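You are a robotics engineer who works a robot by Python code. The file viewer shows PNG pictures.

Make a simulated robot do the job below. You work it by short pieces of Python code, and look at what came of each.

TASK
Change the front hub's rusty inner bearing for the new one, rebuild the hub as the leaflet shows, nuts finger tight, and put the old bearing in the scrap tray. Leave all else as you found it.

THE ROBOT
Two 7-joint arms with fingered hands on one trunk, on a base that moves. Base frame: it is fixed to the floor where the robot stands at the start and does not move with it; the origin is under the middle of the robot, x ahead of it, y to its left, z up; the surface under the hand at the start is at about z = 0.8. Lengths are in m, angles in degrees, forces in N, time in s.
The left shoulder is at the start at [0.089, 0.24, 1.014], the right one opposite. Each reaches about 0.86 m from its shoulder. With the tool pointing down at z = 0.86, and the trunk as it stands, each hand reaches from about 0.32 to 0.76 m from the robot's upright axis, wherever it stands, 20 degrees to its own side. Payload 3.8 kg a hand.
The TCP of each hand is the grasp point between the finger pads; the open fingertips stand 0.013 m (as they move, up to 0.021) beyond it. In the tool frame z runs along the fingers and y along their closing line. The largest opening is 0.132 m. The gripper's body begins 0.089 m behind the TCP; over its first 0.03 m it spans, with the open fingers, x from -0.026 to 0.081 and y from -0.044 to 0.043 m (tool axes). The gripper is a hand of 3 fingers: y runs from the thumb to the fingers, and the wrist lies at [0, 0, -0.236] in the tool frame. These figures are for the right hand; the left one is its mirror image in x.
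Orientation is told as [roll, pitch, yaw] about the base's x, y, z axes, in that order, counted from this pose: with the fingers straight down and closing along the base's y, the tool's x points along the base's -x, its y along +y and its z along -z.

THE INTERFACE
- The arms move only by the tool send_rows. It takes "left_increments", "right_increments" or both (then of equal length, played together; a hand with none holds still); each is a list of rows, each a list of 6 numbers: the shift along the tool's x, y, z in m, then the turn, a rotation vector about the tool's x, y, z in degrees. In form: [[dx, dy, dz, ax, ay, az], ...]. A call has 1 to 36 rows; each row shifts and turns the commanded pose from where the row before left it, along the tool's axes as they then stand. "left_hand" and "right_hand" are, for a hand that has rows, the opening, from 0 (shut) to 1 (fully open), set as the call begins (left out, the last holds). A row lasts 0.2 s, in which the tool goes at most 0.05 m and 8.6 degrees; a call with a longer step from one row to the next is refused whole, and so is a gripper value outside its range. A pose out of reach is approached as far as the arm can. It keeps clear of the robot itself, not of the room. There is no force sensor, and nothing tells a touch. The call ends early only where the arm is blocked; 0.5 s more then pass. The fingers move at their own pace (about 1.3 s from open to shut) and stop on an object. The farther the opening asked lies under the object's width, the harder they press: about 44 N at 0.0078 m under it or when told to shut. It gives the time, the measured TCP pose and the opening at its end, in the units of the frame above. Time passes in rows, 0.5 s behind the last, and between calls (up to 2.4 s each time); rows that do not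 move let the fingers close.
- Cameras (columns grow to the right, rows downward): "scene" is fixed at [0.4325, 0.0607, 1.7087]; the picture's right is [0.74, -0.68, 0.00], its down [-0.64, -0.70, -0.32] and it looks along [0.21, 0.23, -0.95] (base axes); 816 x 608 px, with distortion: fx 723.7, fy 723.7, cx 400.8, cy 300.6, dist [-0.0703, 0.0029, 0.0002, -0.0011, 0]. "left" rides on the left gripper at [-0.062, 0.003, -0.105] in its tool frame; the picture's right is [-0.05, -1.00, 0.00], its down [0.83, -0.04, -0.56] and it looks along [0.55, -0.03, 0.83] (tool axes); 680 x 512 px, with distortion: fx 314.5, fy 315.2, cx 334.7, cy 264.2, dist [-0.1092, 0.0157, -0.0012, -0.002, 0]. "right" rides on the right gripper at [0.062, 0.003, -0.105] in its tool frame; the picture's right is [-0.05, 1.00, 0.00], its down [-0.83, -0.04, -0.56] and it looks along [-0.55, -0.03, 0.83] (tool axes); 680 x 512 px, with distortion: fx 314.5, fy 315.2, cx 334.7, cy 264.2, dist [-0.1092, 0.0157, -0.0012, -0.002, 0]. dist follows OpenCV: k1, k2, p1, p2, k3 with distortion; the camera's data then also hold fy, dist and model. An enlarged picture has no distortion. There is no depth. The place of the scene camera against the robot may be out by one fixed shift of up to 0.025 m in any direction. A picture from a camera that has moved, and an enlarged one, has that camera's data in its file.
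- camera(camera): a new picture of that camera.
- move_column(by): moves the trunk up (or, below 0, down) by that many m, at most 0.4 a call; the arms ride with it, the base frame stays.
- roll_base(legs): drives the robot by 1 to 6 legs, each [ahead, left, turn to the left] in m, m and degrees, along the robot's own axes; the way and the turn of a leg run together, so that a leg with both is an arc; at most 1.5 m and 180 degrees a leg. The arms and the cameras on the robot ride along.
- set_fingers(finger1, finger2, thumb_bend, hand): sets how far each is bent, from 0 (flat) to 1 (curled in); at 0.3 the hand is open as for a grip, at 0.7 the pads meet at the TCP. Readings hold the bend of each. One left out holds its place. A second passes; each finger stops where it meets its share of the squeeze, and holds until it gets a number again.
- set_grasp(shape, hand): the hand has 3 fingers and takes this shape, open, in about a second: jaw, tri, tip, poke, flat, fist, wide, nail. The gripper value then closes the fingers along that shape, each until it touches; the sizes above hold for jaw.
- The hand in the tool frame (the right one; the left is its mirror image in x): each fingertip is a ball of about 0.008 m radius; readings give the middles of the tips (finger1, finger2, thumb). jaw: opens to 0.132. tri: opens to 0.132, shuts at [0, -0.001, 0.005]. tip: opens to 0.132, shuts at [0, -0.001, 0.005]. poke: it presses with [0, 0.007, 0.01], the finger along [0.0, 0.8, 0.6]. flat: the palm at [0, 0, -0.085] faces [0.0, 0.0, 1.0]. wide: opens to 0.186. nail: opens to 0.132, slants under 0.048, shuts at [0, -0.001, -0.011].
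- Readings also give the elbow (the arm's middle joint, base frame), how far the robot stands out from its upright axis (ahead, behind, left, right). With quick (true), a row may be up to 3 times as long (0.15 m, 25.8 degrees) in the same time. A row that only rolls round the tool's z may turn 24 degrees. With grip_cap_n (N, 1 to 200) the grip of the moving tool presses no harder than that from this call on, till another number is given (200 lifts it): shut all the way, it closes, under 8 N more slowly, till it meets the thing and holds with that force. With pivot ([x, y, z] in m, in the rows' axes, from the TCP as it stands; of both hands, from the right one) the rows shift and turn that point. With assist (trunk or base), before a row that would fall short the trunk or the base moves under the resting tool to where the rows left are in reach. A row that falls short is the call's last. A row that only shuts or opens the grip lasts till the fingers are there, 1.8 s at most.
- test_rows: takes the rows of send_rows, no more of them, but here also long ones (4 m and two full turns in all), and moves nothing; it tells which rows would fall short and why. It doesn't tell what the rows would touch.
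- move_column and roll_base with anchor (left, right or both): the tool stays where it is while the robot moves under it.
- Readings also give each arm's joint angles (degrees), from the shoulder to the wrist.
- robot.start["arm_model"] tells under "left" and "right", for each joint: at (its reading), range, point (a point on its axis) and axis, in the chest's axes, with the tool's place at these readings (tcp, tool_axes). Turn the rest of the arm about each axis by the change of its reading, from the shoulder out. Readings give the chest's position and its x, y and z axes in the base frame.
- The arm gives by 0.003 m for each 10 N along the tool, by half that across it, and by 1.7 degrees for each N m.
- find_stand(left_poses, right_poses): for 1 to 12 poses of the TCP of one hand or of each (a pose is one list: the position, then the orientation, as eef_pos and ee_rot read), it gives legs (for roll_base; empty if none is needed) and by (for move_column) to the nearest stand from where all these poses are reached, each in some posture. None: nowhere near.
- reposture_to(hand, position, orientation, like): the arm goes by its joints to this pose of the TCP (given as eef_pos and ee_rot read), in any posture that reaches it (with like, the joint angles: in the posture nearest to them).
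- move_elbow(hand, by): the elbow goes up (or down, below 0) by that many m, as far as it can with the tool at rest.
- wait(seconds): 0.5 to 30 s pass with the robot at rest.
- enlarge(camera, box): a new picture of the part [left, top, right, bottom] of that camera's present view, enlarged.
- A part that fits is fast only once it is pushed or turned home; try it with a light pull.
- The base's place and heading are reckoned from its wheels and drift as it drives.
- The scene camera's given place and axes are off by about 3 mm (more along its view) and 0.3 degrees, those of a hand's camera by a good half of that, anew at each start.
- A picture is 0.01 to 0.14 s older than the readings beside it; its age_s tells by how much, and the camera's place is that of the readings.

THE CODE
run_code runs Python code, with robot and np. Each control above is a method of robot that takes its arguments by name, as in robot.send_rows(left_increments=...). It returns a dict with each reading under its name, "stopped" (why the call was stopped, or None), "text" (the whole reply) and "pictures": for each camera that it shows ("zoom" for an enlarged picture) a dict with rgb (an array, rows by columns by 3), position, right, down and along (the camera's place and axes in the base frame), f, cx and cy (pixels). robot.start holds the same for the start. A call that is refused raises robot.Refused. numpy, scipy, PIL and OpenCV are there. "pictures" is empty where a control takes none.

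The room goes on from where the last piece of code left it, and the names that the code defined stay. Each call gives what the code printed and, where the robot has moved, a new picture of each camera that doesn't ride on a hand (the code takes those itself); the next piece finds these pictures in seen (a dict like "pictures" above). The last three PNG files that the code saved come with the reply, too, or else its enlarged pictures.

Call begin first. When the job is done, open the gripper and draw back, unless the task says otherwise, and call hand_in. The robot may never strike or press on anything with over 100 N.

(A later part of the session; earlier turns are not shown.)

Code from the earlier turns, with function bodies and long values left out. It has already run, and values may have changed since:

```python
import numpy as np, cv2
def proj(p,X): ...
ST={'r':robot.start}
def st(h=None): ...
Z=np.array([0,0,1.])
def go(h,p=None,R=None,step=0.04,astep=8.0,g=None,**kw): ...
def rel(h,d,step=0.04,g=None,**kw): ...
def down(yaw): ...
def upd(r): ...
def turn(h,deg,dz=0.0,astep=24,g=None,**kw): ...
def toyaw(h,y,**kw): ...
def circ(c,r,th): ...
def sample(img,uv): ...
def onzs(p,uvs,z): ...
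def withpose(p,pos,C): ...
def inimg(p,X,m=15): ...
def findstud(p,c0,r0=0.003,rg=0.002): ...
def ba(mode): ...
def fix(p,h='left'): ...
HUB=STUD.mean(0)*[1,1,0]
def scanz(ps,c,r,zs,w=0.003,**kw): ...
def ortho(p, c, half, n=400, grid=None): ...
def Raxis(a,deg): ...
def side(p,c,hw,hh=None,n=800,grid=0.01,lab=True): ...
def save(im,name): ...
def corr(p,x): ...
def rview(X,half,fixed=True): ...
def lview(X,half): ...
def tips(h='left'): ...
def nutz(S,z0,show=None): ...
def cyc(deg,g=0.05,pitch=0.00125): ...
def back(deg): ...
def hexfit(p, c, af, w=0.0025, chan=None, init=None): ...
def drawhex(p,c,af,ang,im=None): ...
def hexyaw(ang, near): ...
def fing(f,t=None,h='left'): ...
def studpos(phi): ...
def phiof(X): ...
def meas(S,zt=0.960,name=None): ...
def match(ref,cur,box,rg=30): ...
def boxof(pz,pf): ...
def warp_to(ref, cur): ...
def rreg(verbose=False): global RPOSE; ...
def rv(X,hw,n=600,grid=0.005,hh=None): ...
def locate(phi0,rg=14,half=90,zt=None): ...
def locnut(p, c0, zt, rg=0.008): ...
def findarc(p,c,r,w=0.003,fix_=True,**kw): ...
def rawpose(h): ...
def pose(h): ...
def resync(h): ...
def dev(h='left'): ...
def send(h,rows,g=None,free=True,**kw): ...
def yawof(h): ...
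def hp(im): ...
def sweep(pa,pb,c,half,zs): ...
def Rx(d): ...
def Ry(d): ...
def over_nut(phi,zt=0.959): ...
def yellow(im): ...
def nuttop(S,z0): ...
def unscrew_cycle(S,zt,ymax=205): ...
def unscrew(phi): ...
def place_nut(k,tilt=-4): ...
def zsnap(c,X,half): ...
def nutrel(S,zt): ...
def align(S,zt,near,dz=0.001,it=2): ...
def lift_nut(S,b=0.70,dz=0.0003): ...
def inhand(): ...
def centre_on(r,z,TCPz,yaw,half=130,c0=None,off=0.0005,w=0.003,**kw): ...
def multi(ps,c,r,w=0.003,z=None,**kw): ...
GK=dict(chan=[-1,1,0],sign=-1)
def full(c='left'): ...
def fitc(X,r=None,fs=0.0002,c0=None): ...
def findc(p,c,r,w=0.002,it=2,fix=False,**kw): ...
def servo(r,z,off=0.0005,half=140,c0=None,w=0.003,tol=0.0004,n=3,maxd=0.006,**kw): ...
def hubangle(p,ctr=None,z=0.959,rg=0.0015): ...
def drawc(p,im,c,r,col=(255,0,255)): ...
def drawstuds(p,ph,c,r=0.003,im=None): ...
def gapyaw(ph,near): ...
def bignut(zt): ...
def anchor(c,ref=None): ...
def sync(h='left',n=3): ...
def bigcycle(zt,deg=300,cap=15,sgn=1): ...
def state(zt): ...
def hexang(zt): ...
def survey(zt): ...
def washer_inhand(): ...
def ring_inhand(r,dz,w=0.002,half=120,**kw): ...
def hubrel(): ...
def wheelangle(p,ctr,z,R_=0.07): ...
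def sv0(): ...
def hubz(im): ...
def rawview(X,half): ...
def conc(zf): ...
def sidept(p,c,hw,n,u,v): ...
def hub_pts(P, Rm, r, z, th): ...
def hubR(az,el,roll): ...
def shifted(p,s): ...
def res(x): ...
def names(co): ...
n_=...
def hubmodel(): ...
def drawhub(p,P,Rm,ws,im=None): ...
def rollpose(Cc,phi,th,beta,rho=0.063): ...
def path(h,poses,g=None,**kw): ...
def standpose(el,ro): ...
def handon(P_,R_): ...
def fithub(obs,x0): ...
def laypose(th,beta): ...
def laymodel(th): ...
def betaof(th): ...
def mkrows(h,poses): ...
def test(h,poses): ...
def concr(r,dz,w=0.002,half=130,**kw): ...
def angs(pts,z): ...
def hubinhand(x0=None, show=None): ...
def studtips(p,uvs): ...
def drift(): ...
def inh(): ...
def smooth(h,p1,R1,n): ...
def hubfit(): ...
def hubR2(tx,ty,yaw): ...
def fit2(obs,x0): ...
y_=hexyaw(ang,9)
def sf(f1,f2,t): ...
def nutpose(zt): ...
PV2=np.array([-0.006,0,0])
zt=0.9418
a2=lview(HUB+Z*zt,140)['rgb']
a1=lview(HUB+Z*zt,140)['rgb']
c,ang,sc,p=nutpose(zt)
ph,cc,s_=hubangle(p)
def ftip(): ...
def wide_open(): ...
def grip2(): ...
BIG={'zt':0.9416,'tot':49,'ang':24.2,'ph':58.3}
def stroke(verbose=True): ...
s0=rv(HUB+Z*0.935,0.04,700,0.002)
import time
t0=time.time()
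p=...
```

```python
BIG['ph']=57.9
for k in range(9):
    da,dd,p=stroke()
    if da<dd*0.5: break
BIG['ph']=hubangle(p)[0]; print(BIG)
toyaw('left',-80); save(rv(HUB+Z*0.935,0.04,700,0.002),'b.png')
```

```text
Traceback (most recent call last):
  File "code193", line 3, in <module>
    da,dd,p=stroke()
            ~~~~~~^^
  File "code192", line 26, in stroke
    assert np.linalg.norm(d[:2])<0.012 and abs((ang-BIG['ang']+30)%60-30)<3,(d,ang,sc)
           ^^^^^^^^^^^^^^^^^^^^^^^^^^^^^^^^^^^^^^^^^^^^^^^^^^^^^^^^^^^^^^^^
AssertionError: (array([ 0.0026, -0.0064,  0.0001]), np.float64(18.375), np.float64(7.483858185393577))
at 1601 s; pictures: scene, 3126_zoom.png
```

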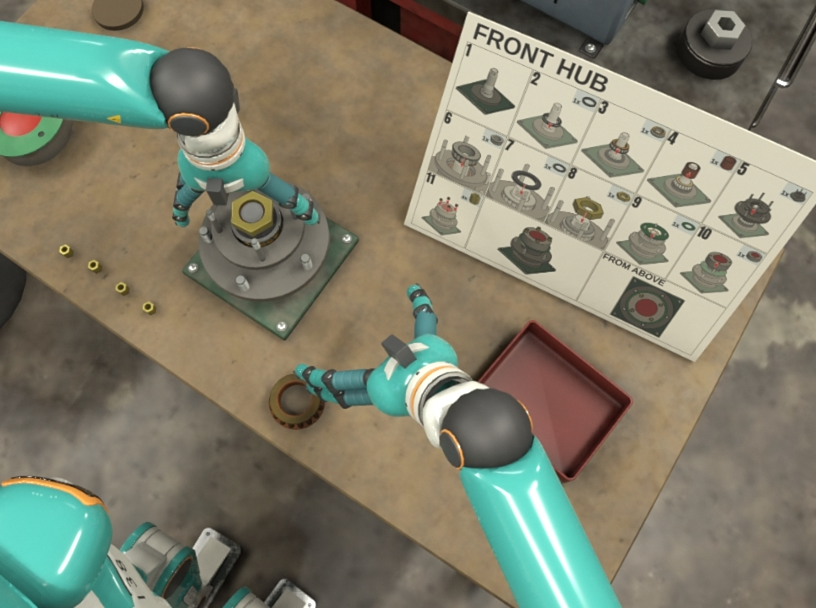

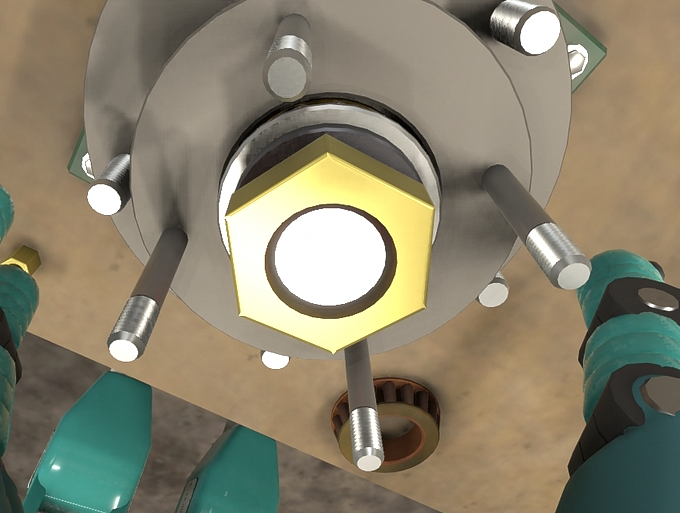

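```python
BIG['tot']+=(BIG['ang']-18.375); BIG['ang']=18.375
def stroke(verbose=True):
    zt=BIG['zt']; g0=(BIG['ph']-45+8.1)%90
    cand=[]
    for k in (0,-1):
        y0=g0+90*k+23; mis=(BIG['ang']-(y0+86)+30)%60-30; cand.append((abs(mis),y0,mis))
    _,y0,mis=min(cand); y1=y0-46
    if mis<-8: y0+=mis+8
    toyaw('left',y0,astep=20,free=True)
    c,ang,sc,p=nutpose(zt); R_=down(y0); tp=pose('left')[0]; d=np.r_[c[:2],zt+0.0028]-R_@PV2-tp
    e=(BIG['ang']-ang+30)%60-30
    assert np.linalg.norm(d[:2])<0.012 and abs(e)<12 and np.linalg.norm((c-HUB)[:2])<0.0035,(d,ang,sc,c-HUB)
    BIG['tot']+=e
    go('left',tp+d,R_,free=False)
    w=grip2(); d1=dev()
    turn('left',y1-y0,astep=12,pivot=list(PV2),free=False); d2=dev()
    wide_open()
    c,ang2,sc,p=nutpose(zt); da=(ang-ang2+5)%60-5
    BIG['ang']=ang2; BIG['tot']+=da; BIG['zt']=0.9418-0.0015*BIG['tot']/360
    if verbose: print('y0 %.0f mis %.0f w %.4f turned %.1f/%.0f e %.1f tot %.0f zt %.4f'%(y0,mis,w,da,y0-y1,e,BIG['tot'],BIG['zt']),d1.round(4),d2.round(4),round(sc,1))
    return da,y0-y1,p
for k in range(9):
    da,dd,p=stroke()
    if da<dd*0.5: break
BIG['ph']=hubangle(p)[0]; print(BIG)
toyaw('left',-80); save(rv(HUB+Z*0.935,0.04,700,0.002),'b.png')
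```

```text
y0 44 mis 8 w 0.0621 turned 46.5/46 e 0.4 tot 457 zt 0.9399 [ 0.0005 -0.0004  0.0007] [-0.0006 -0.0034 -0.    ] 8.1
y0 -46 mis -8 w 0.0584 turned 45.6/46 e 0.2 tot 503 zt 0.9397 [ 0.0001 -0.0001 -0.0005] [-0.0019 -0.0005 -0.0007] 7.9
y0 -46 mis 6 w 0.0608 turned 46.9/46 e 0.4 tot 550 zt 0.9395 [-0.0005  0.0012  0.0011] [-0.003  -0.0007 -0.    ] 7.7
y0 40 mis -12 w 0.0596 turned 36.2/42 e 0.0 tot 587 zt 0.9394 [0.0001 0.0007 0.0007] [-0.0001 -0.0018 -0.    ] 7.2
y0 44 mis 12 w 0.0613 turned 46.9/46 e 5.6 tot 639 zt 0.9391 [0.0018 0.0004 0.    ] [-0.0004 -0.0029 -0.0002] 7.1
y0 -48 mis -10 w 0.0600 turned 40.3/44 e 0.4 tot 680 zt 0.9390 [-0.0009 -0.0003 -0.0007] [-0.0021  0.0019 -0.0011] 8.2
y0 -46 mis 9 w 0.0611 turned 47.6/46 e 0.4 tot 728 zt 0.9388 [ 0.0003  0.0004 -0.0002] [-0.0034  0.0001 -0.0012] 8.4
y0 43 mis -9 w 0.0592 turned 42.9/45 e 1.5 tot 772 zt 0.9386 [ 0.0011 -0.0008 -0.0003] [ 0.0008 -0.0044 -0.0005] 7.5
y0 44 mis 7 w 0.0621 turned 47.6/46 e -0.8 tot 819 zt 0.9384 [-0.      0.0006 -0.0006] [-0.0001 -0.0036 -0.0009] 7.7
{'zt': np.float64(0.9383872395833333), 'tot': np.float64(819.0625), 'ang': np.float64(29.812499999999996), 'ph': np.float64(58.1875)}
at 1669 s; pictures: scene, b.png
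```

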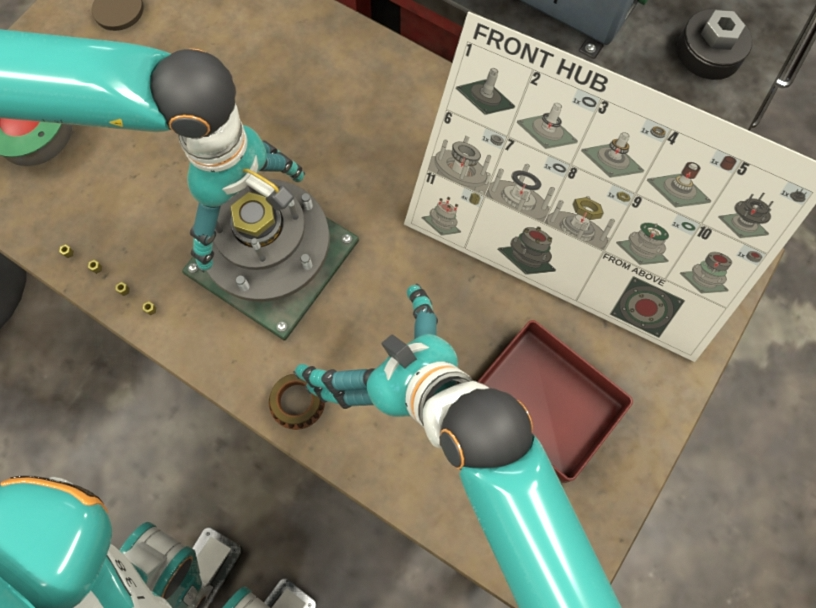

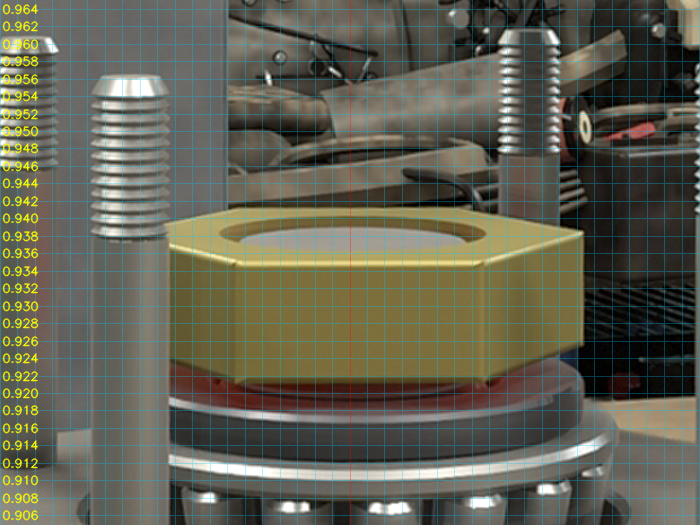

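```python
for k in range(9):
    da,dd,p=stroke()
    if da<dd*0.5: break
BIG['ph']=hubangle(p)[0]; print(BIG)
toyaw('left',-80); save(rv(HUB+Z*0.935,0.04,700,0.002),'b.png')
```

```text
y0 -48 mis -10 w 0.0607 turned 39.7/44 e 2.1 tot 861 zt 0.9382 [-0.0002 -0.0002 -0.0001] [-0.003  -0.0006 -0.0025] 9.0
y0 -46 mis 8 w 0.0617 turned 48.4/46 e 0.0 tot 909 zt 0.9380 [ 0.0015  0.0009 -0.0001] [-0.0015  0.0011 -0.0003] 8.3
y0 42 mis -11 w 0.0590 turned 41.4/43 e 0.6 tot 951 zt 0.9378 [ 0.001   0.0004 -0.0006] [ 0.0009 -0.0033 -0.0005] 7.5
y0 44 mis 7 w 0.0614 turned 46.9/46 e -0.8 tot 997 zt 0.9376 [0.0005 0.0006 0.0002] [-0.     -0.0035 -0.0008] 8.6
y0 -46 mis -9 w 0.0601 turned 40.3/45 e 1.9 tot 1040 zt 0.9375 [-0.0004  0.0008 -0.    ] [-0.0035  0.0005 -0.0012] 9.2
y0 -46 mis 9 w 0.0617 turned 47.3/46 e 1.3 tot 1088 zt 0.9373 [-0.      0.0001 -0.0001] [-0.002  -0.0004 -0.0004] 8.2
y0 43 mis -10 w 0.0601 turned 43.1/44 e 0.0 tot 1131 zt 0.9371 [0.0001 0.0001 0.0006] [ 0.0008 -0.0032 -0.0009] 7.6
y0 44 mis 7 w 0.0624 turned 46.3/46 e 0.0 tot 1178 zt 0.9369 [ 0.0017 -0.     -0.0007] [-0.0004 -0.0037 -0.001 ] 8.3
y0 -47 mis -9 w 0.0583 turned 43.1/45 e 1.3 tot 1222 zt 0.9367 [-0.0004 -0.0006 -0.0002] [-0.0025  0.0009 -0.0015] 8.3
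{'zt': np.float64(0.9367083333333333), 'tot': np.float64(1222.0), 'ang': np.float64(46.87500000000001), 'ph': np.float64(58.0625)}
at 1736 s; pictures: scene, b.png
```

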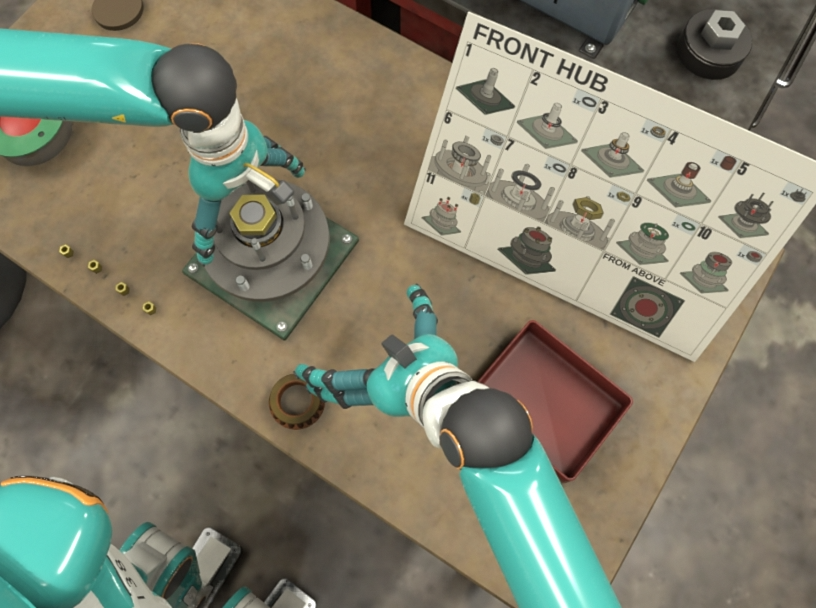

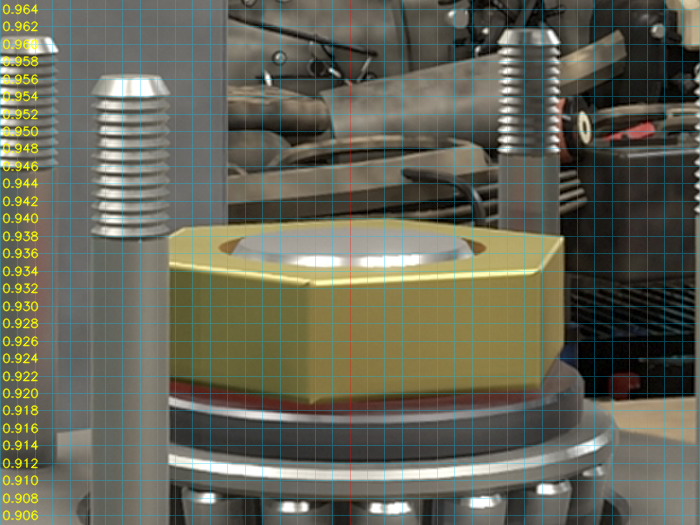

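```python
for k in range(10):
    da,dd,p=stroke()
    if da<dd*0.72: break
BIG['ph']=hubangle(p)[0]; print(BIG)
toyaw('left',-80); save(rv(HUB+Z*0.935,0.04,900,0.002),'b.png'); save(drawhex(p,np.r_[HUB[:2],BIG['zt']],0.046,BIG['ang']),'a.png')
```

```text
y0 -46 mis 7 w 0.0607 turned 48.0/46 e -1.1 tot 1269 zt 0.9365 [0.0002 0.0007 0.0005] [-0.0022 -0.0003 -0.0023] 8.8
y0 42 mis -10 w 0.0586 turned 42.8/44 e -0.4 tot 1311 zt 0.9363 [0.0005 0.0003 0.001 ] [ 0.     -0.0044 -0.0003] 7.5
y0 44 mis 7 w 0.0605 turned 49.9/46 e -1.9 tot 1359 zt 0.9361 [ 0.0002 -0.0007 -0.0009] [-0.0011 -0.0027 -0.0004] 7.8
y0 -48 mis -11 w 0.0589 turned 40.5/43 e 0.9 tot 1401 zt 0.9360 [ 0.0003 -0.0004  0.0002] [-0.0028 -0.0009 -0.0009] 8.4
y0 -46 mis 8 w 0.0615 turned 24.6/46 e -0.2 tot 1425 zt 0.9359 [-0.0005 -0.0003  0.0001] [-0.0045 -0.0071 -0.0011] 8.6
{'zt': np.float64(0.9358622395833333), 'tot': np.float64(1425.0625), 'ang': np.float64(23.8125), 'ph': np.float64(58.1875)}
at 1774 s; pictures: scene, b.png, a.png
```

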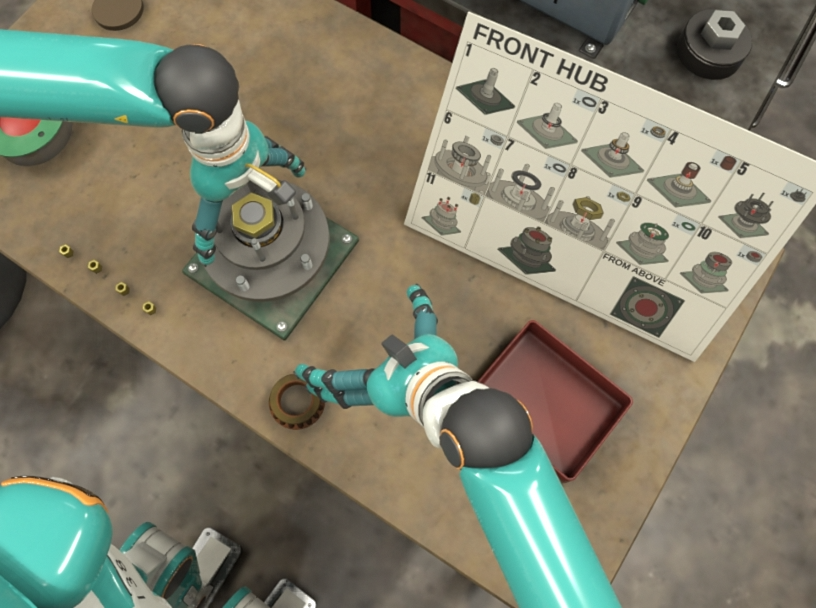

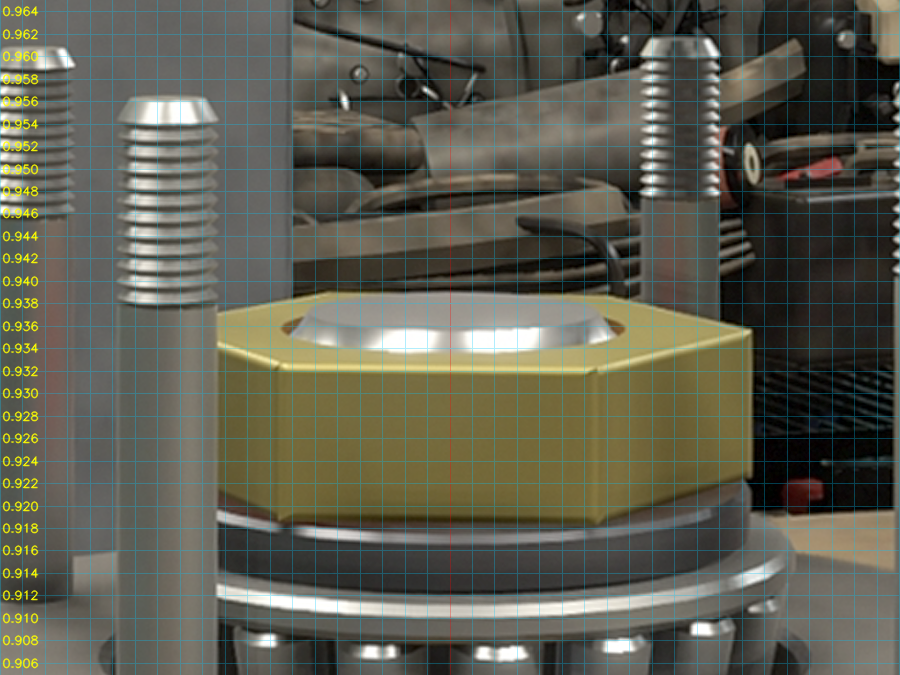

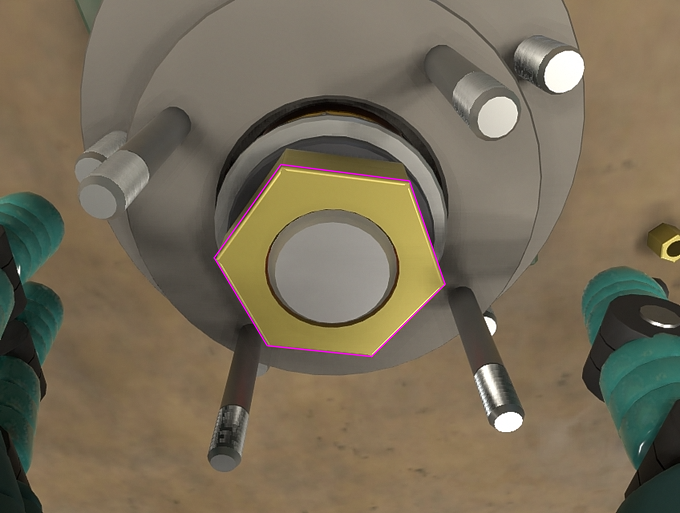

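```python
def snug(cap=25,deg=16):
    zt=BIG['zt']; ang=BIG['ang']; cand=[]
    for k in (0,-1):
        y0=(BIG['ph']-45)%90+90*k+8; cand.append((abs((ang-(y0+90)+30)%60-30),y0))
    mis,y0=min(cand)
    toyaw('left',y0,astep=20); sync('left'); c,ang,sc,p=nutpose(zt); assert np.linalg.norm((c-HUB)[:2])<0.003
    go('left',np.r_[c[:2],zt+0.0005],down(y0),free=False)
    send('left',[[0]*6]*2,g=0.2,grip_cap_n=cap,free=False); tips(); d1=dev()
    lag=[]
    for k in range(4):
        turn('left',-deg/4,astep=2,free=False); lag.append(round(((ST['r']['left_ee_rot'][2]-yawof('left'))+180)%360-180,1))
    d2=dev(); w=ST['r']['left_grip_width']; im=lview(HUB+Z*zt,140)['rgb']
    send('left',[[0]*6],g=0.5,free=False); wide_open()
    c,ang2,sc,p=nutpose(zt); da=(ang-ang2+20)%60-20; BIG['ang']=ang2; BIG['tot']+=da; BIG['zt']=0.9418-0.0015*BIG['tot']/360
    print('y0 %.0f mis %.0f w %.4f turned %.1f lag'%(y0,mis,w,da),lag,d1,d2,ang2,round(sc,1)); return da,np.hstack([im,drawhex(p,c,0.046,ang2)])
da,im=snug(); save(im,'a.png'); print(BIG)
```

```text
w 0.0402 [0.58, 0.59, 0.57] [[-0.012, 0.0279, 0.0055], [0.0124, 0.0267, 0.0047], [-0.0001, -0.0295, 0.0041]]
y0 -69 mis 3 w 0.0401 turned 11.4 lag [np.float64(0.5), np.float64(0.6), np.float64(0.6), np.float64(0.8)] [-0.0006 -0.0001  0.0011] [ 0.0008 -0.0005  0.0013] 12.937500000000002 7.6
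{'zt': np.float64(0.9358145833333333), 'tot': np.float64(1436.5), 'ang': np.float64(12.937500000000002), 'ph': np.float64(58.1875)}
at 1783 s; pictures: scene, a.png
```

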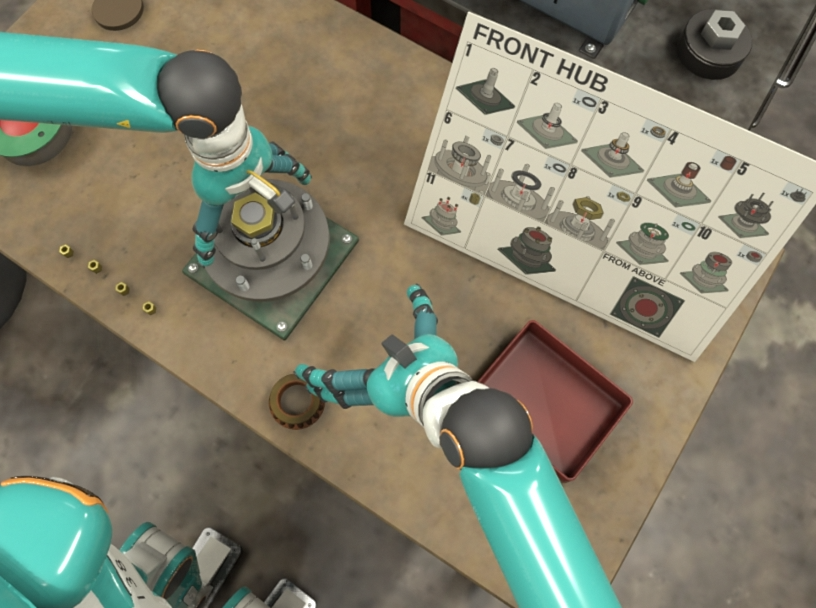

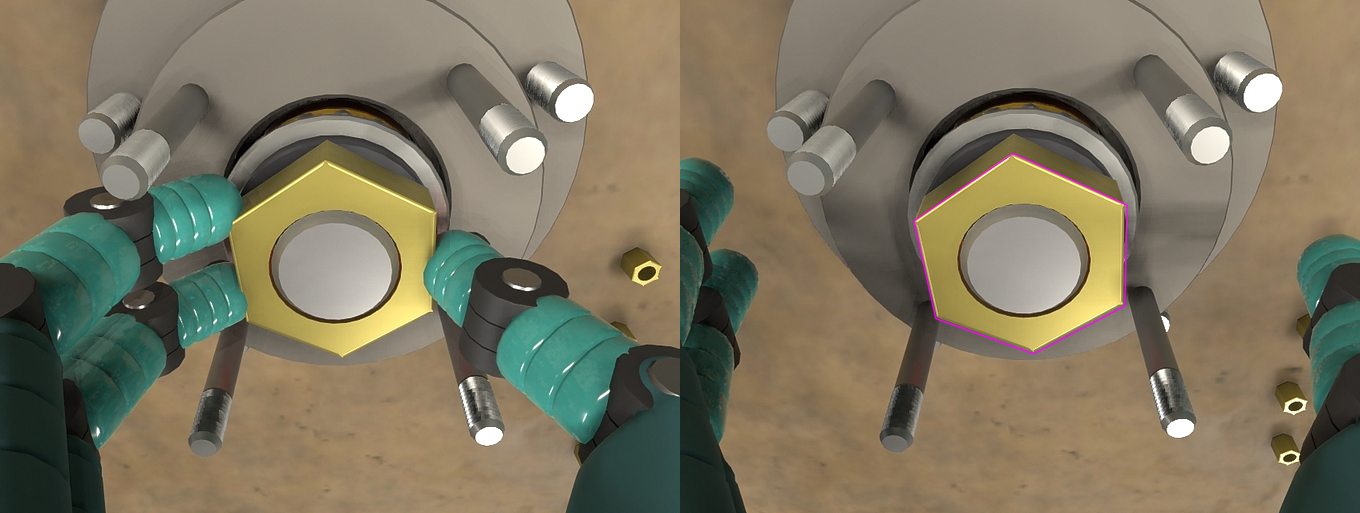

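```python
def snug(cap=25,deg=16,off=8):
    zt=BIG['zt']; ang=BIG['ang']; cand=[]
    for k in (0,-1):
        y0=(BIG['ph']-45)%90+90*k+off; cand.append((abs((ang-(y0+90)+30)%60-30),y0))
    mis,y0=min(cand)
    toyaw('left',y0,astep=20); sync('left'); c,ang,sc,p=nutpose(zt); assert np.linalg.norm((c-HUB)[:2])<0.003
    go('left',np.r_[c[:2],zt+0.0005],down(y0),free=False)
    send('left',[[0]*6]*2,g=0.2,grip_cap_n=cap,free=False); tips(); d1=dev()
    lag=[]
    for k in range(4):
        turn('left',-deg/4,astep=2,free=False); lag.append(round(float(((ST['r']['left_ee_rot'][2]-yawof('left'))+180)%360-180),1))
    d2=dev(); w=ST['r']['left_grip_width']; im=lview(HUB+Z*zt,140)['rgb']
    send('left',[[0]*6],g=0.5,free=False); wide_open()
    c,ang2,sc,p=nutpose(zt); da=(ang-ang2+20)%60-20; BIG['ang']=ang2; BIG['tot']+=da; BIG['zt']=0.9418-0.0015*BIG['tot']/360
    print('y0 %.0f mis %.0f w %.4f turned %.1f lag'%(y0,mis,w,da),lag,d1,d2,ang,ang2,round(sc,1)); return da,np.hstack([im,drawhex(p,c,0.046,ang2)])
da,im=snug(28,10,2); save(im,'a.png'); print(BIG)
```

```text
w 0.0407 [0.59, 0.59, 0.57] [[-0.0113, 0.0264, 0.0044], [0.0115, 0.0274, 0.0053], [-0.0004, -0.0301, 0.0039]]
y0 -75 mis 2 w 0.0404 turned -0.2 lag [0.7, 1.1, 1.7, 1.8] [-0.      0.0012 -0.    ] [ 0.0005  0.003  -0.0002] 13.3125 13.500000000000002 10.2
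{'zt': np.float64(0.9358153645833333), 'tot': np.float64(1436.3125), 'ang': np.float64(13.500000000000002), 'ph': np.float64(58.1875)}
at 1793 s; pictures: scene, a.png
```

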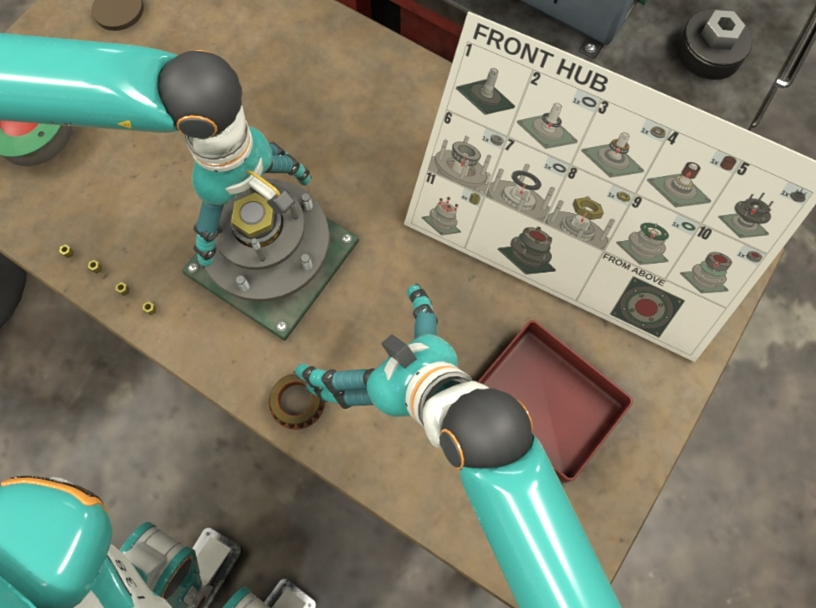

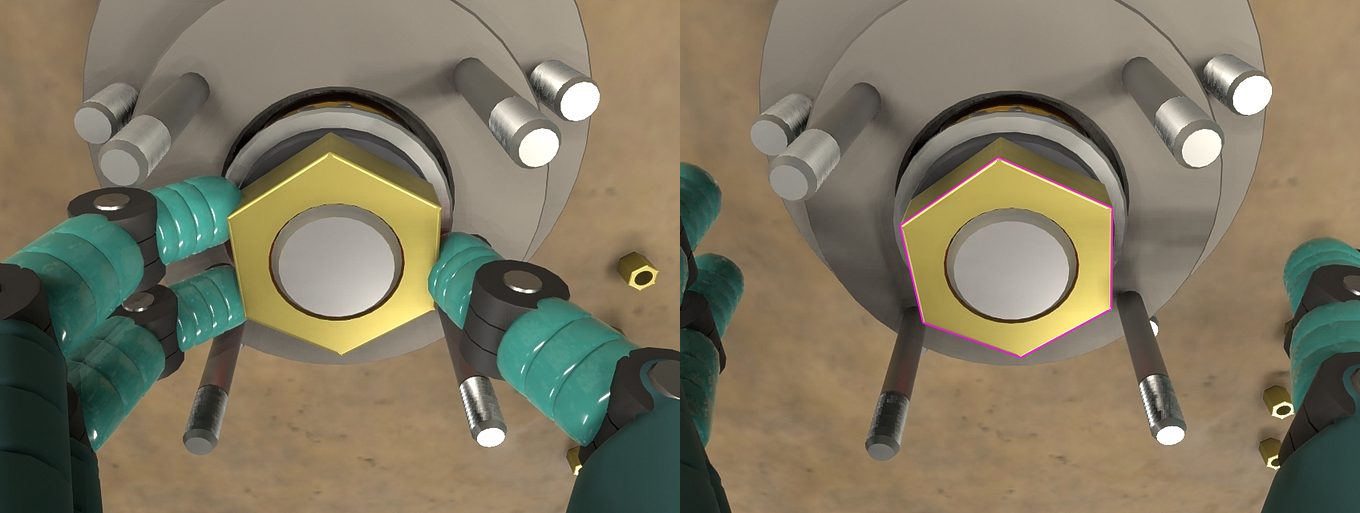

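```python
ST['bad']=False
rel('left',[0,0,0.06],step=0.02); toyaw('left',0)
print(GK)
go('left',np.r_[0.424,0.848,0.995],down(0),step=0.035); go('left',np.r_[0.424,0.848,0.90],down(0),step=0.03); sync('left'); st('left'); print(ST['bad'])
GZ=0.8365
p=lview(np.r_[0.424,0.848,GZ],170); c_,r_,e_=findarc(p,np.r_[0.424,0.848,GZ],0.063,0.004,False,**GK); print(c_,r_,e_)
ci,ri,ei=findarc(p,c_,0.0315,0.002,False,**GK); print(ci,ri,ei)
save(drawc(p,drawc(p,p['rgb'].copy(),c_,r_),ci,ri),'a.png')
```

```text
{'chan': [-1, 1, 0], 'sign': -1}
left [0.4226 0.8491 0.9   ] [-0.1, 0.1, 0.0] w 0.1313 q [87.1, 80.2, -98.0, 68.3, -70.0, 69.7, -102.9] t 1800.9
False
[0.4232 0.8481 0.8365] 0.06384003888616693 0.00019059253878309784
[0.4214 0.849  0.8365] 0.03501758559008864 0.00025410332752744125
at 1801 s; pictures: scene, a.png
```

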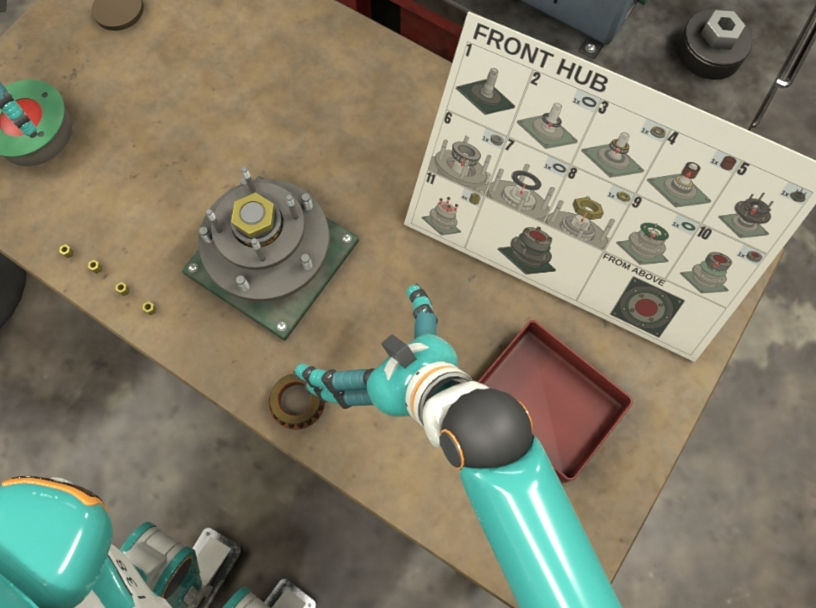

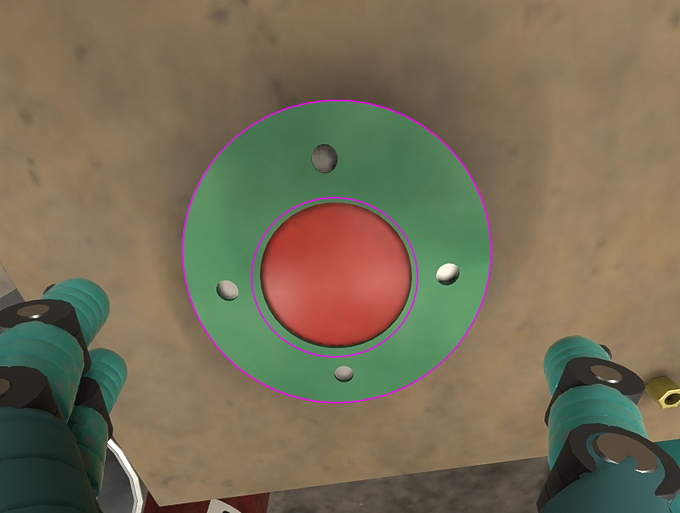

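```python
def holes(p,c,a0,r=0.0047,w=0.0025,**kw):
    C=[];E=[]
    for k in range(4):
        a=np.radians(a0+90*k); g=np.array(c)+0.046*np.array([np.cos(a),np.sin(a),0])
        if not inimg(p,proj(p,g)[0],15): continue
        cc,rr,e=findc(p,g,r,w,it=3,**kw); C.append((k,cc,rr,e))
    C=[x for x in C if x[3]<0.0004 and abs(x[2]-r)<0.0012]
    A=np.array([np.exp(1j*np.radians(90*k)) for k,*_ in C]); B=np.array([cc[0]+1j*cc[1] for _,cc,*_ in C])
    sol=np.linalg.lstsq(np.c_[np.ones(len(A)),A],B,rcond=None)[0]
    im=p['rgb'].copy()
    for _,cc,rr,e in C: drawc(p,im,cc,rr)
    return np.array([sol[0].real,sol[0].imag,c[2]]),np.degrees(np.angle(sol[1])),abs(sol[1]),len(C),np.mean([x[2] for x in C]),im
HK={'chan':[-1,1,0],'sign':1}
gc,ga,gr,n_,hr,im=holes(p,c_,7,**HK); print(gc,ga,gr,n_,hr)
y_=ga+45
go('left',np.r_[c_[:2],0.862],down(y_),step=0.012); sync('left')
p=lview(c_,200); gc,ga,gr,n_,hr,im=holes(p,c_,ga,**HK); print(gc,ga,gr,n_,hr); c_,r_,e_=findarc(p,c_,0.063,0.002,False,**GK); print(c_,r_,e_); save(drawc(p,im,c_,r_),'a.png')
save(rv(c_,0.10,1000,0.005),'b.png')
```

```text
Traceback (most recent call last):
  File "code200", line 14, in <module>
    gc,ga,gr,n_,hr,im=holes(p,c_,7,**HK); print(gc,ga,gr,n_,hr)
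                      ~~~~~^^^^^^^^^^^^^
  File "code200", line 5, in holes
    if not inimg(p,proj(p,g)[0],15): continue
           ~~~~~^^^^^^^^^^^^^^^^^^^
  File "code16", line 4, in inimg
    u,v=proj(p,X)[0]; H,W=p['rgb'].shape[:2]; return m<u<W-m and m<v<H-m
        ~~~~^^^^^
  File "code3", line 18, in proj
    X=np.atleast_2d(np.array(X,float)); Xc=(X-np.array(p['position']))@Cof(p)
                                            ~^~~~~~~~~~~~~~~~~~~~~~~~
ValueError: operands could not be broadcast together with shapes (1,2) (3,)
at 1801 s; pictures: none, as the robot has not moved
```

```python
def holes(p,c,a0,r=0.0047,w=0.0025,**kw):
    C=[]
    for k in range(4):
        a=np.radians(a0+90*k); g=np.array(c)+0.046*np.array([np.cos(a),np.sin(a),0])
        if not inimg(p,g,15): continue
        cc,rr,e=findc(p,g,r,w,it=3,**kw); C.append((k,cc,rr,e))
    print([(k,round(rr,4),round(e,5)) for k,cc,rr,e in C])
    C=[x for x in C if x[3]<0.0004 and abs(x[2]-r)<0.0012]
    A=np.array([np.exp(1j*np.radians(90*k)) for k,*_ in C]); B=np.array([cc[0]+1j*cc[1] for _,cc,*_ in C])
    sol=np.linalg.lstsq(np.c_[np.ones(len(A)),A],B,rcond=None)[0]
    im=p['rgb'].copy()
    for _,cc,rr,e in C: drawc(p,im,cc,rr)
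    return np.array([sol[0].real,sol[0].imag,c[2]]),np.degrees(np.angle(sol[1])),abs(sol[1]),len(C),np.mean([x[2] for x in C]),im
HK={'chan':[-1,1,0],'sign':1}
gc,ga,gr,n_,hr,im=holes(p,c_,7,**HK); print(gc,ga,gr,n_,hr); assert n_>=3
y_=ga+45
go('left',np.r_[c_[:2],0.862],down(y_),step=0.012); sync('left')
p=lview(c_,200); gc,ga,gr,n_,hr,im=holes(p,c_,ga,**HK); print(gc,ga,gr,n_,hr); c_,r_,e_=findarc(p,c_,0.063,0.002,False,**GK); print(c_,r_,e_); save(drawc(p,im,c_,r_),'a.png')
save(rv(c_,0.10,1000,0.005),'b.png')
```

```text
[(0, np.float64(0.0046), np.float64(5e-05)), (1, np.float64(0.0045), np.float64(6e-05)), (2, np.float64(0.0045), np.float64(7e-05)), (3, np.float64(0.0046), np.float64(7e-05))]
[0.4231 0.8484 0.8365] 7.63078418166471 0.04655120248800904 4 0.004557666527062578
[(0, np.float64(0.0046), np.float64(3e-05)), (1, np.float64(0.0045), np.float64(4e-05)), (2, np.float64(0.0045), np.float64(7e-05)), (3, np.float64(0.0045), np.float64(7e-05))]
[0.4251 0.8472 0.8365] 7.522181792249724 0.04628284818871883 4 0.004513152843800627
[0.4254 0.8466 0.8365] 0.06347467311961652 0.00023931475341489733
at 1804 s; pictures: scene, a.png, b.png
```

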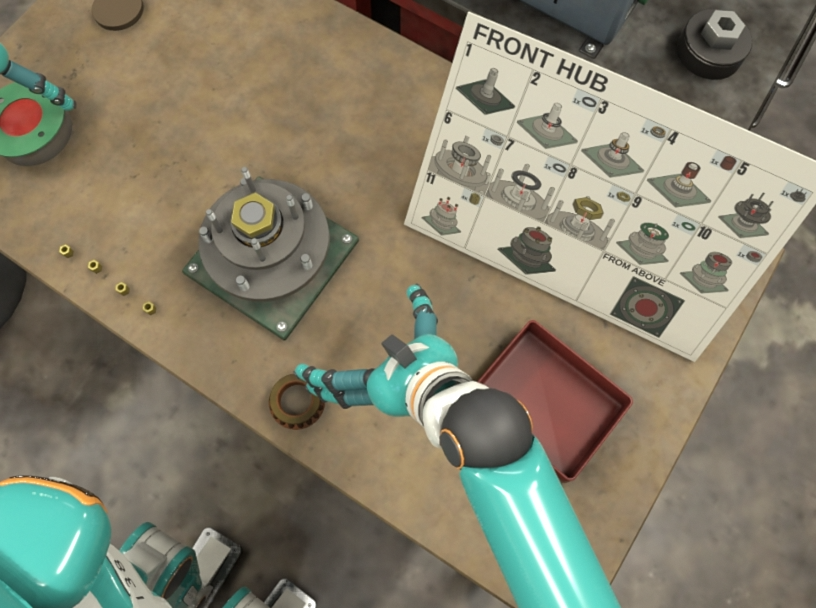

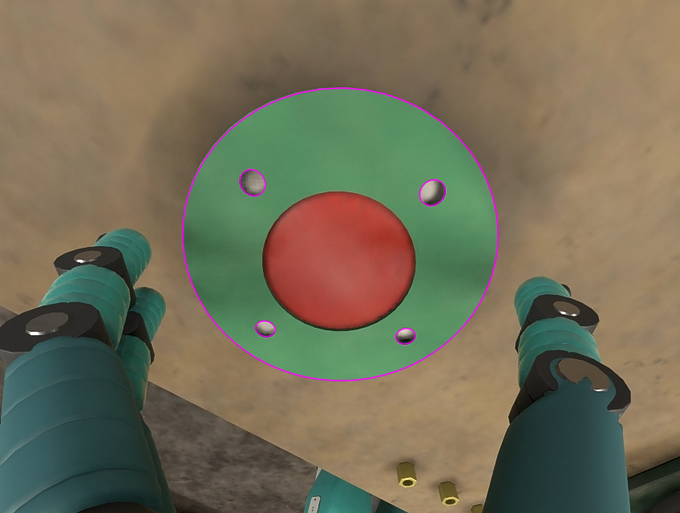

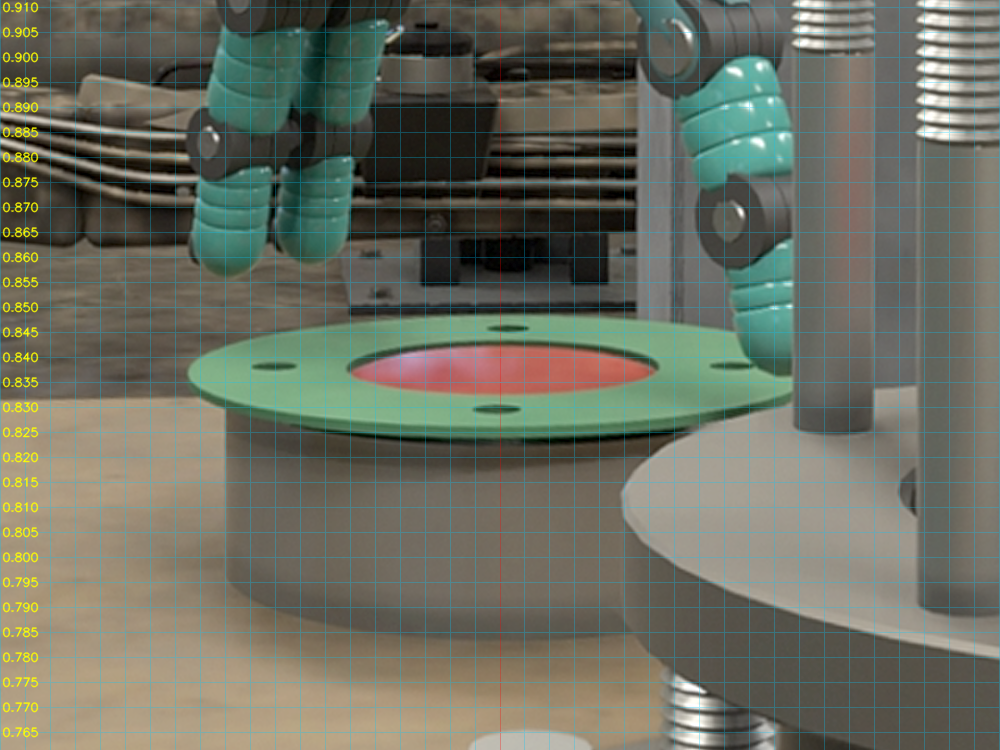

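```python
GZ=0.8378; c_[2]=GZ
gc,ga,gr,n_,hr,im=holes(p,c_,ga,**HK); print(gc,ga,gr)
R_=down(ga+45); go('left',np.r_[gc[:2],0.853]+R_[:,1]*0.0004,R_,step=0.005,free=False)
p=lview(gc,200); gc,ga,gr,n_,hr,im=holes(p,gc,ga,**HK); print(gc-pose('left')[0],ga,gr)
go('left',np.r_[gc[:2],GZ+0.002]+R_[:,1]*0.0004,R_,step=0.004,free=False); print(dev())
send('left',[[0]*6]*2,g=0.7,grip_cap_n=8,free=False); tips(); print(dev())
a1=rv(gc,0.10,700,0.005)
rel('left',[0,0,0.016],step=0.004,free=False); tips()
a2=rv(gc,0.10,700,0.005); save(np.hstack([a1,a2]),'b.png')
tp,R_=pose('left'); p=lview(tp,200); g2,ga2,gr2,n_,hr,im=holes(p,tp-Z*0.002,ga,**HK); print(R_.T@(g2-tp),ga2,gr2); save(im,'a.png')
```

```text
[(0, np.float64(0.0045), np.float64(3e-05)), (1, np.float64(0.0045), np.float64(5e-05)), (2, np.float64(0.0044), np.float64(6e-05)), (3, np.float64(0.0045), np.float64(6e-05))]
[0.4255 0.8478 0.8378] 7.523141081685249 0.045817988737019824
[(0, np.float64(0.0045), np.float64(5e-05)), (1, np.float64(0.0044), np.float64(5e-05)), (2, np.float64(0.0044), np.float64(7e-05)), (3, np.float64(0.0045), np.float64(9e-05))]
[ 0.0011  0.0005 -0.0152] 7.414137876830556 0.04571370291504505
[-0.0013  0.0003  0.0014]
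w 0.1195 [0.35, 0.34, 0.34] [[-0.0116, 0.0668, 0.006], [0.0121, 0.0666, 0.0047], [0.0003, -0.0701, 0.0047]]
[-0.0013  0.0002  0.0013]
w 0.1187 [0.34, 0.34, 0.34] [[-0.012, 0.0663, 0.0054], [0.0121, 0.0666, 0.0047], [0.0, -0.0691, 0.004]]
[(0, np.float64(0.0044), np.float64(8e-05)), (1, np.float64(0.0043), np.float64(0.00012)), (2, np.float64(0.0041), np.float64(0.00022)), (3, np.float64(0.0042), np.float64(0.0002))]
[ 0.0011 -0.0002  0.002 ] 6.481420102784564 0.04555669003341624
at 1808 s; pictures: scene, b.png, a.png
```

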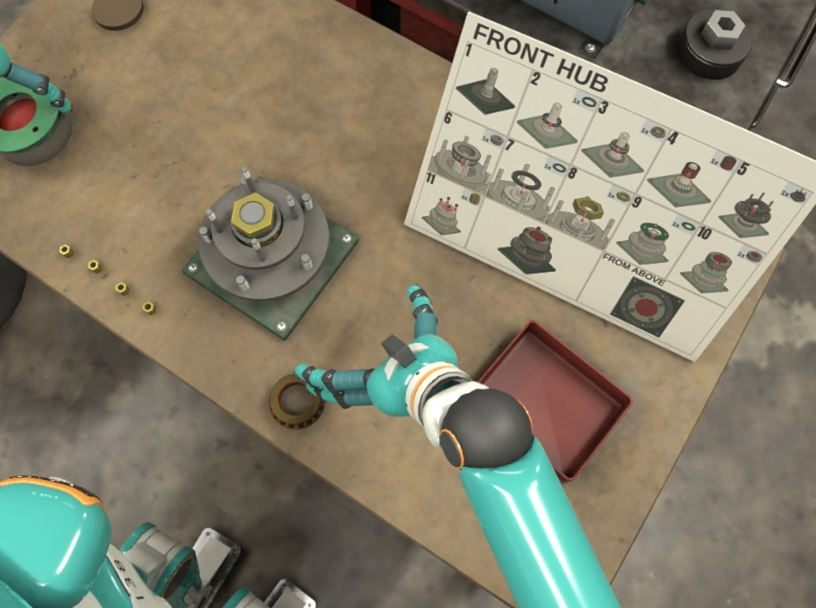

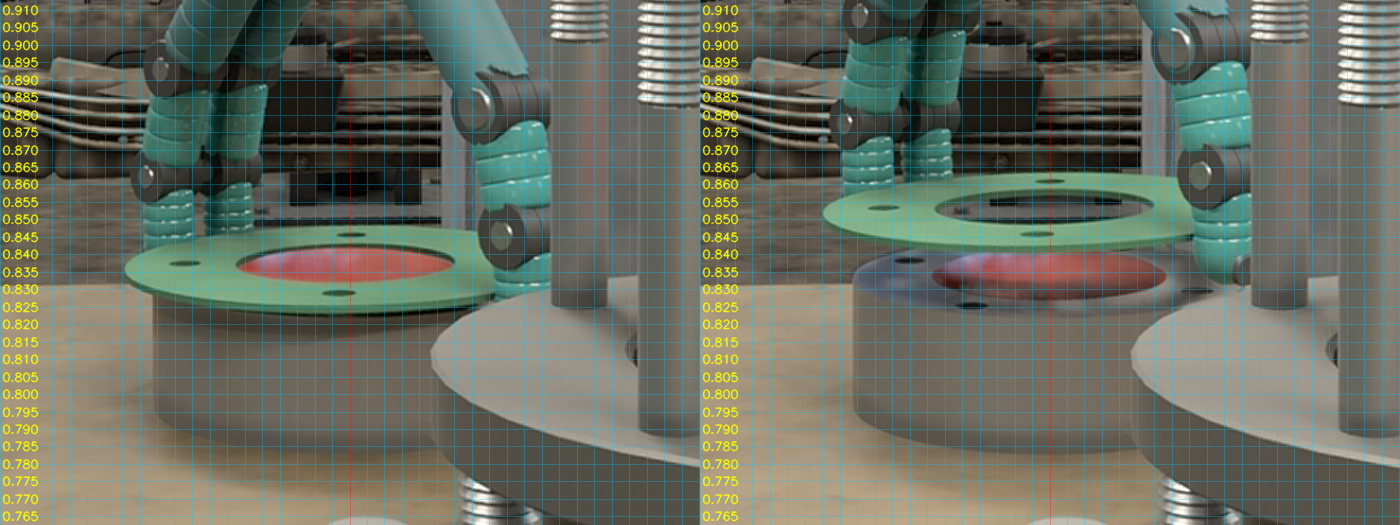

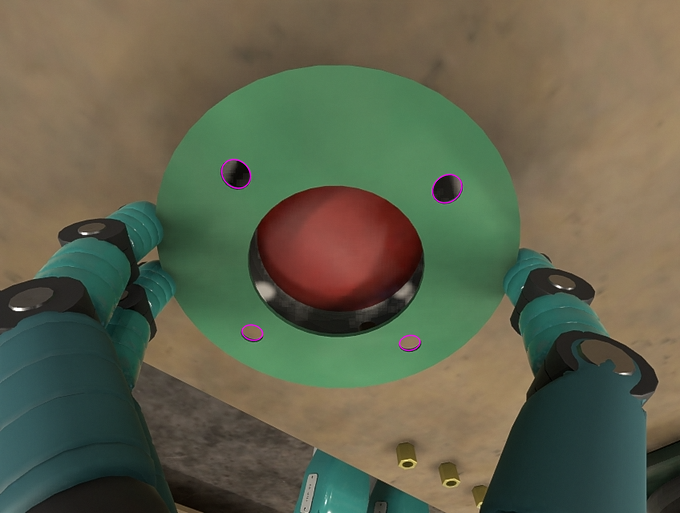

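```python
ST['bad']=False
OFFH=np.array([0.0007,-0.0002,0])
rel('left',[0,0,0.135],step=0.02)
R_=down(104.2); go('left',np.r_[HUB[:2],0.99],R_,step=0.022); sync('left'); print(ST['bad'])
go('left',np.r_[HUB[:2],0.968]-R_@OFFH,R_,step=0.008,free=False); print(dev())
tp,R_=pose('left'); p=lview(tp,200); g2,ga2,gr2,n_,hr,im=holes(p,tp-Z*0.003,58,**HK); print(g2-HUB,R_.T@(g2-tp),ga2,gr2); save(im,'a.png')
save(rv(HUB+Z*0.955,0.075,1300,0.005),'b.png')
```

```text
False
[-0.0005 -0.0003  0.    ]
[(0, np.float64(0.0044), np.float64(0.00014)), (1, np.float64(0.0044), np.float64(0.0001)), (2, np.float64(0.0041), np.float64(0.00026)), (3, np.float64(0.0041), np.float64(0.00024))]
[ 0.0003 -0.0008  0.965 ] [ 0.0016 -0.0003  0.003 ] 58.20608451174021 0.04587107240317912
at 1817 s; pictures: scene, a.png, b.png
```

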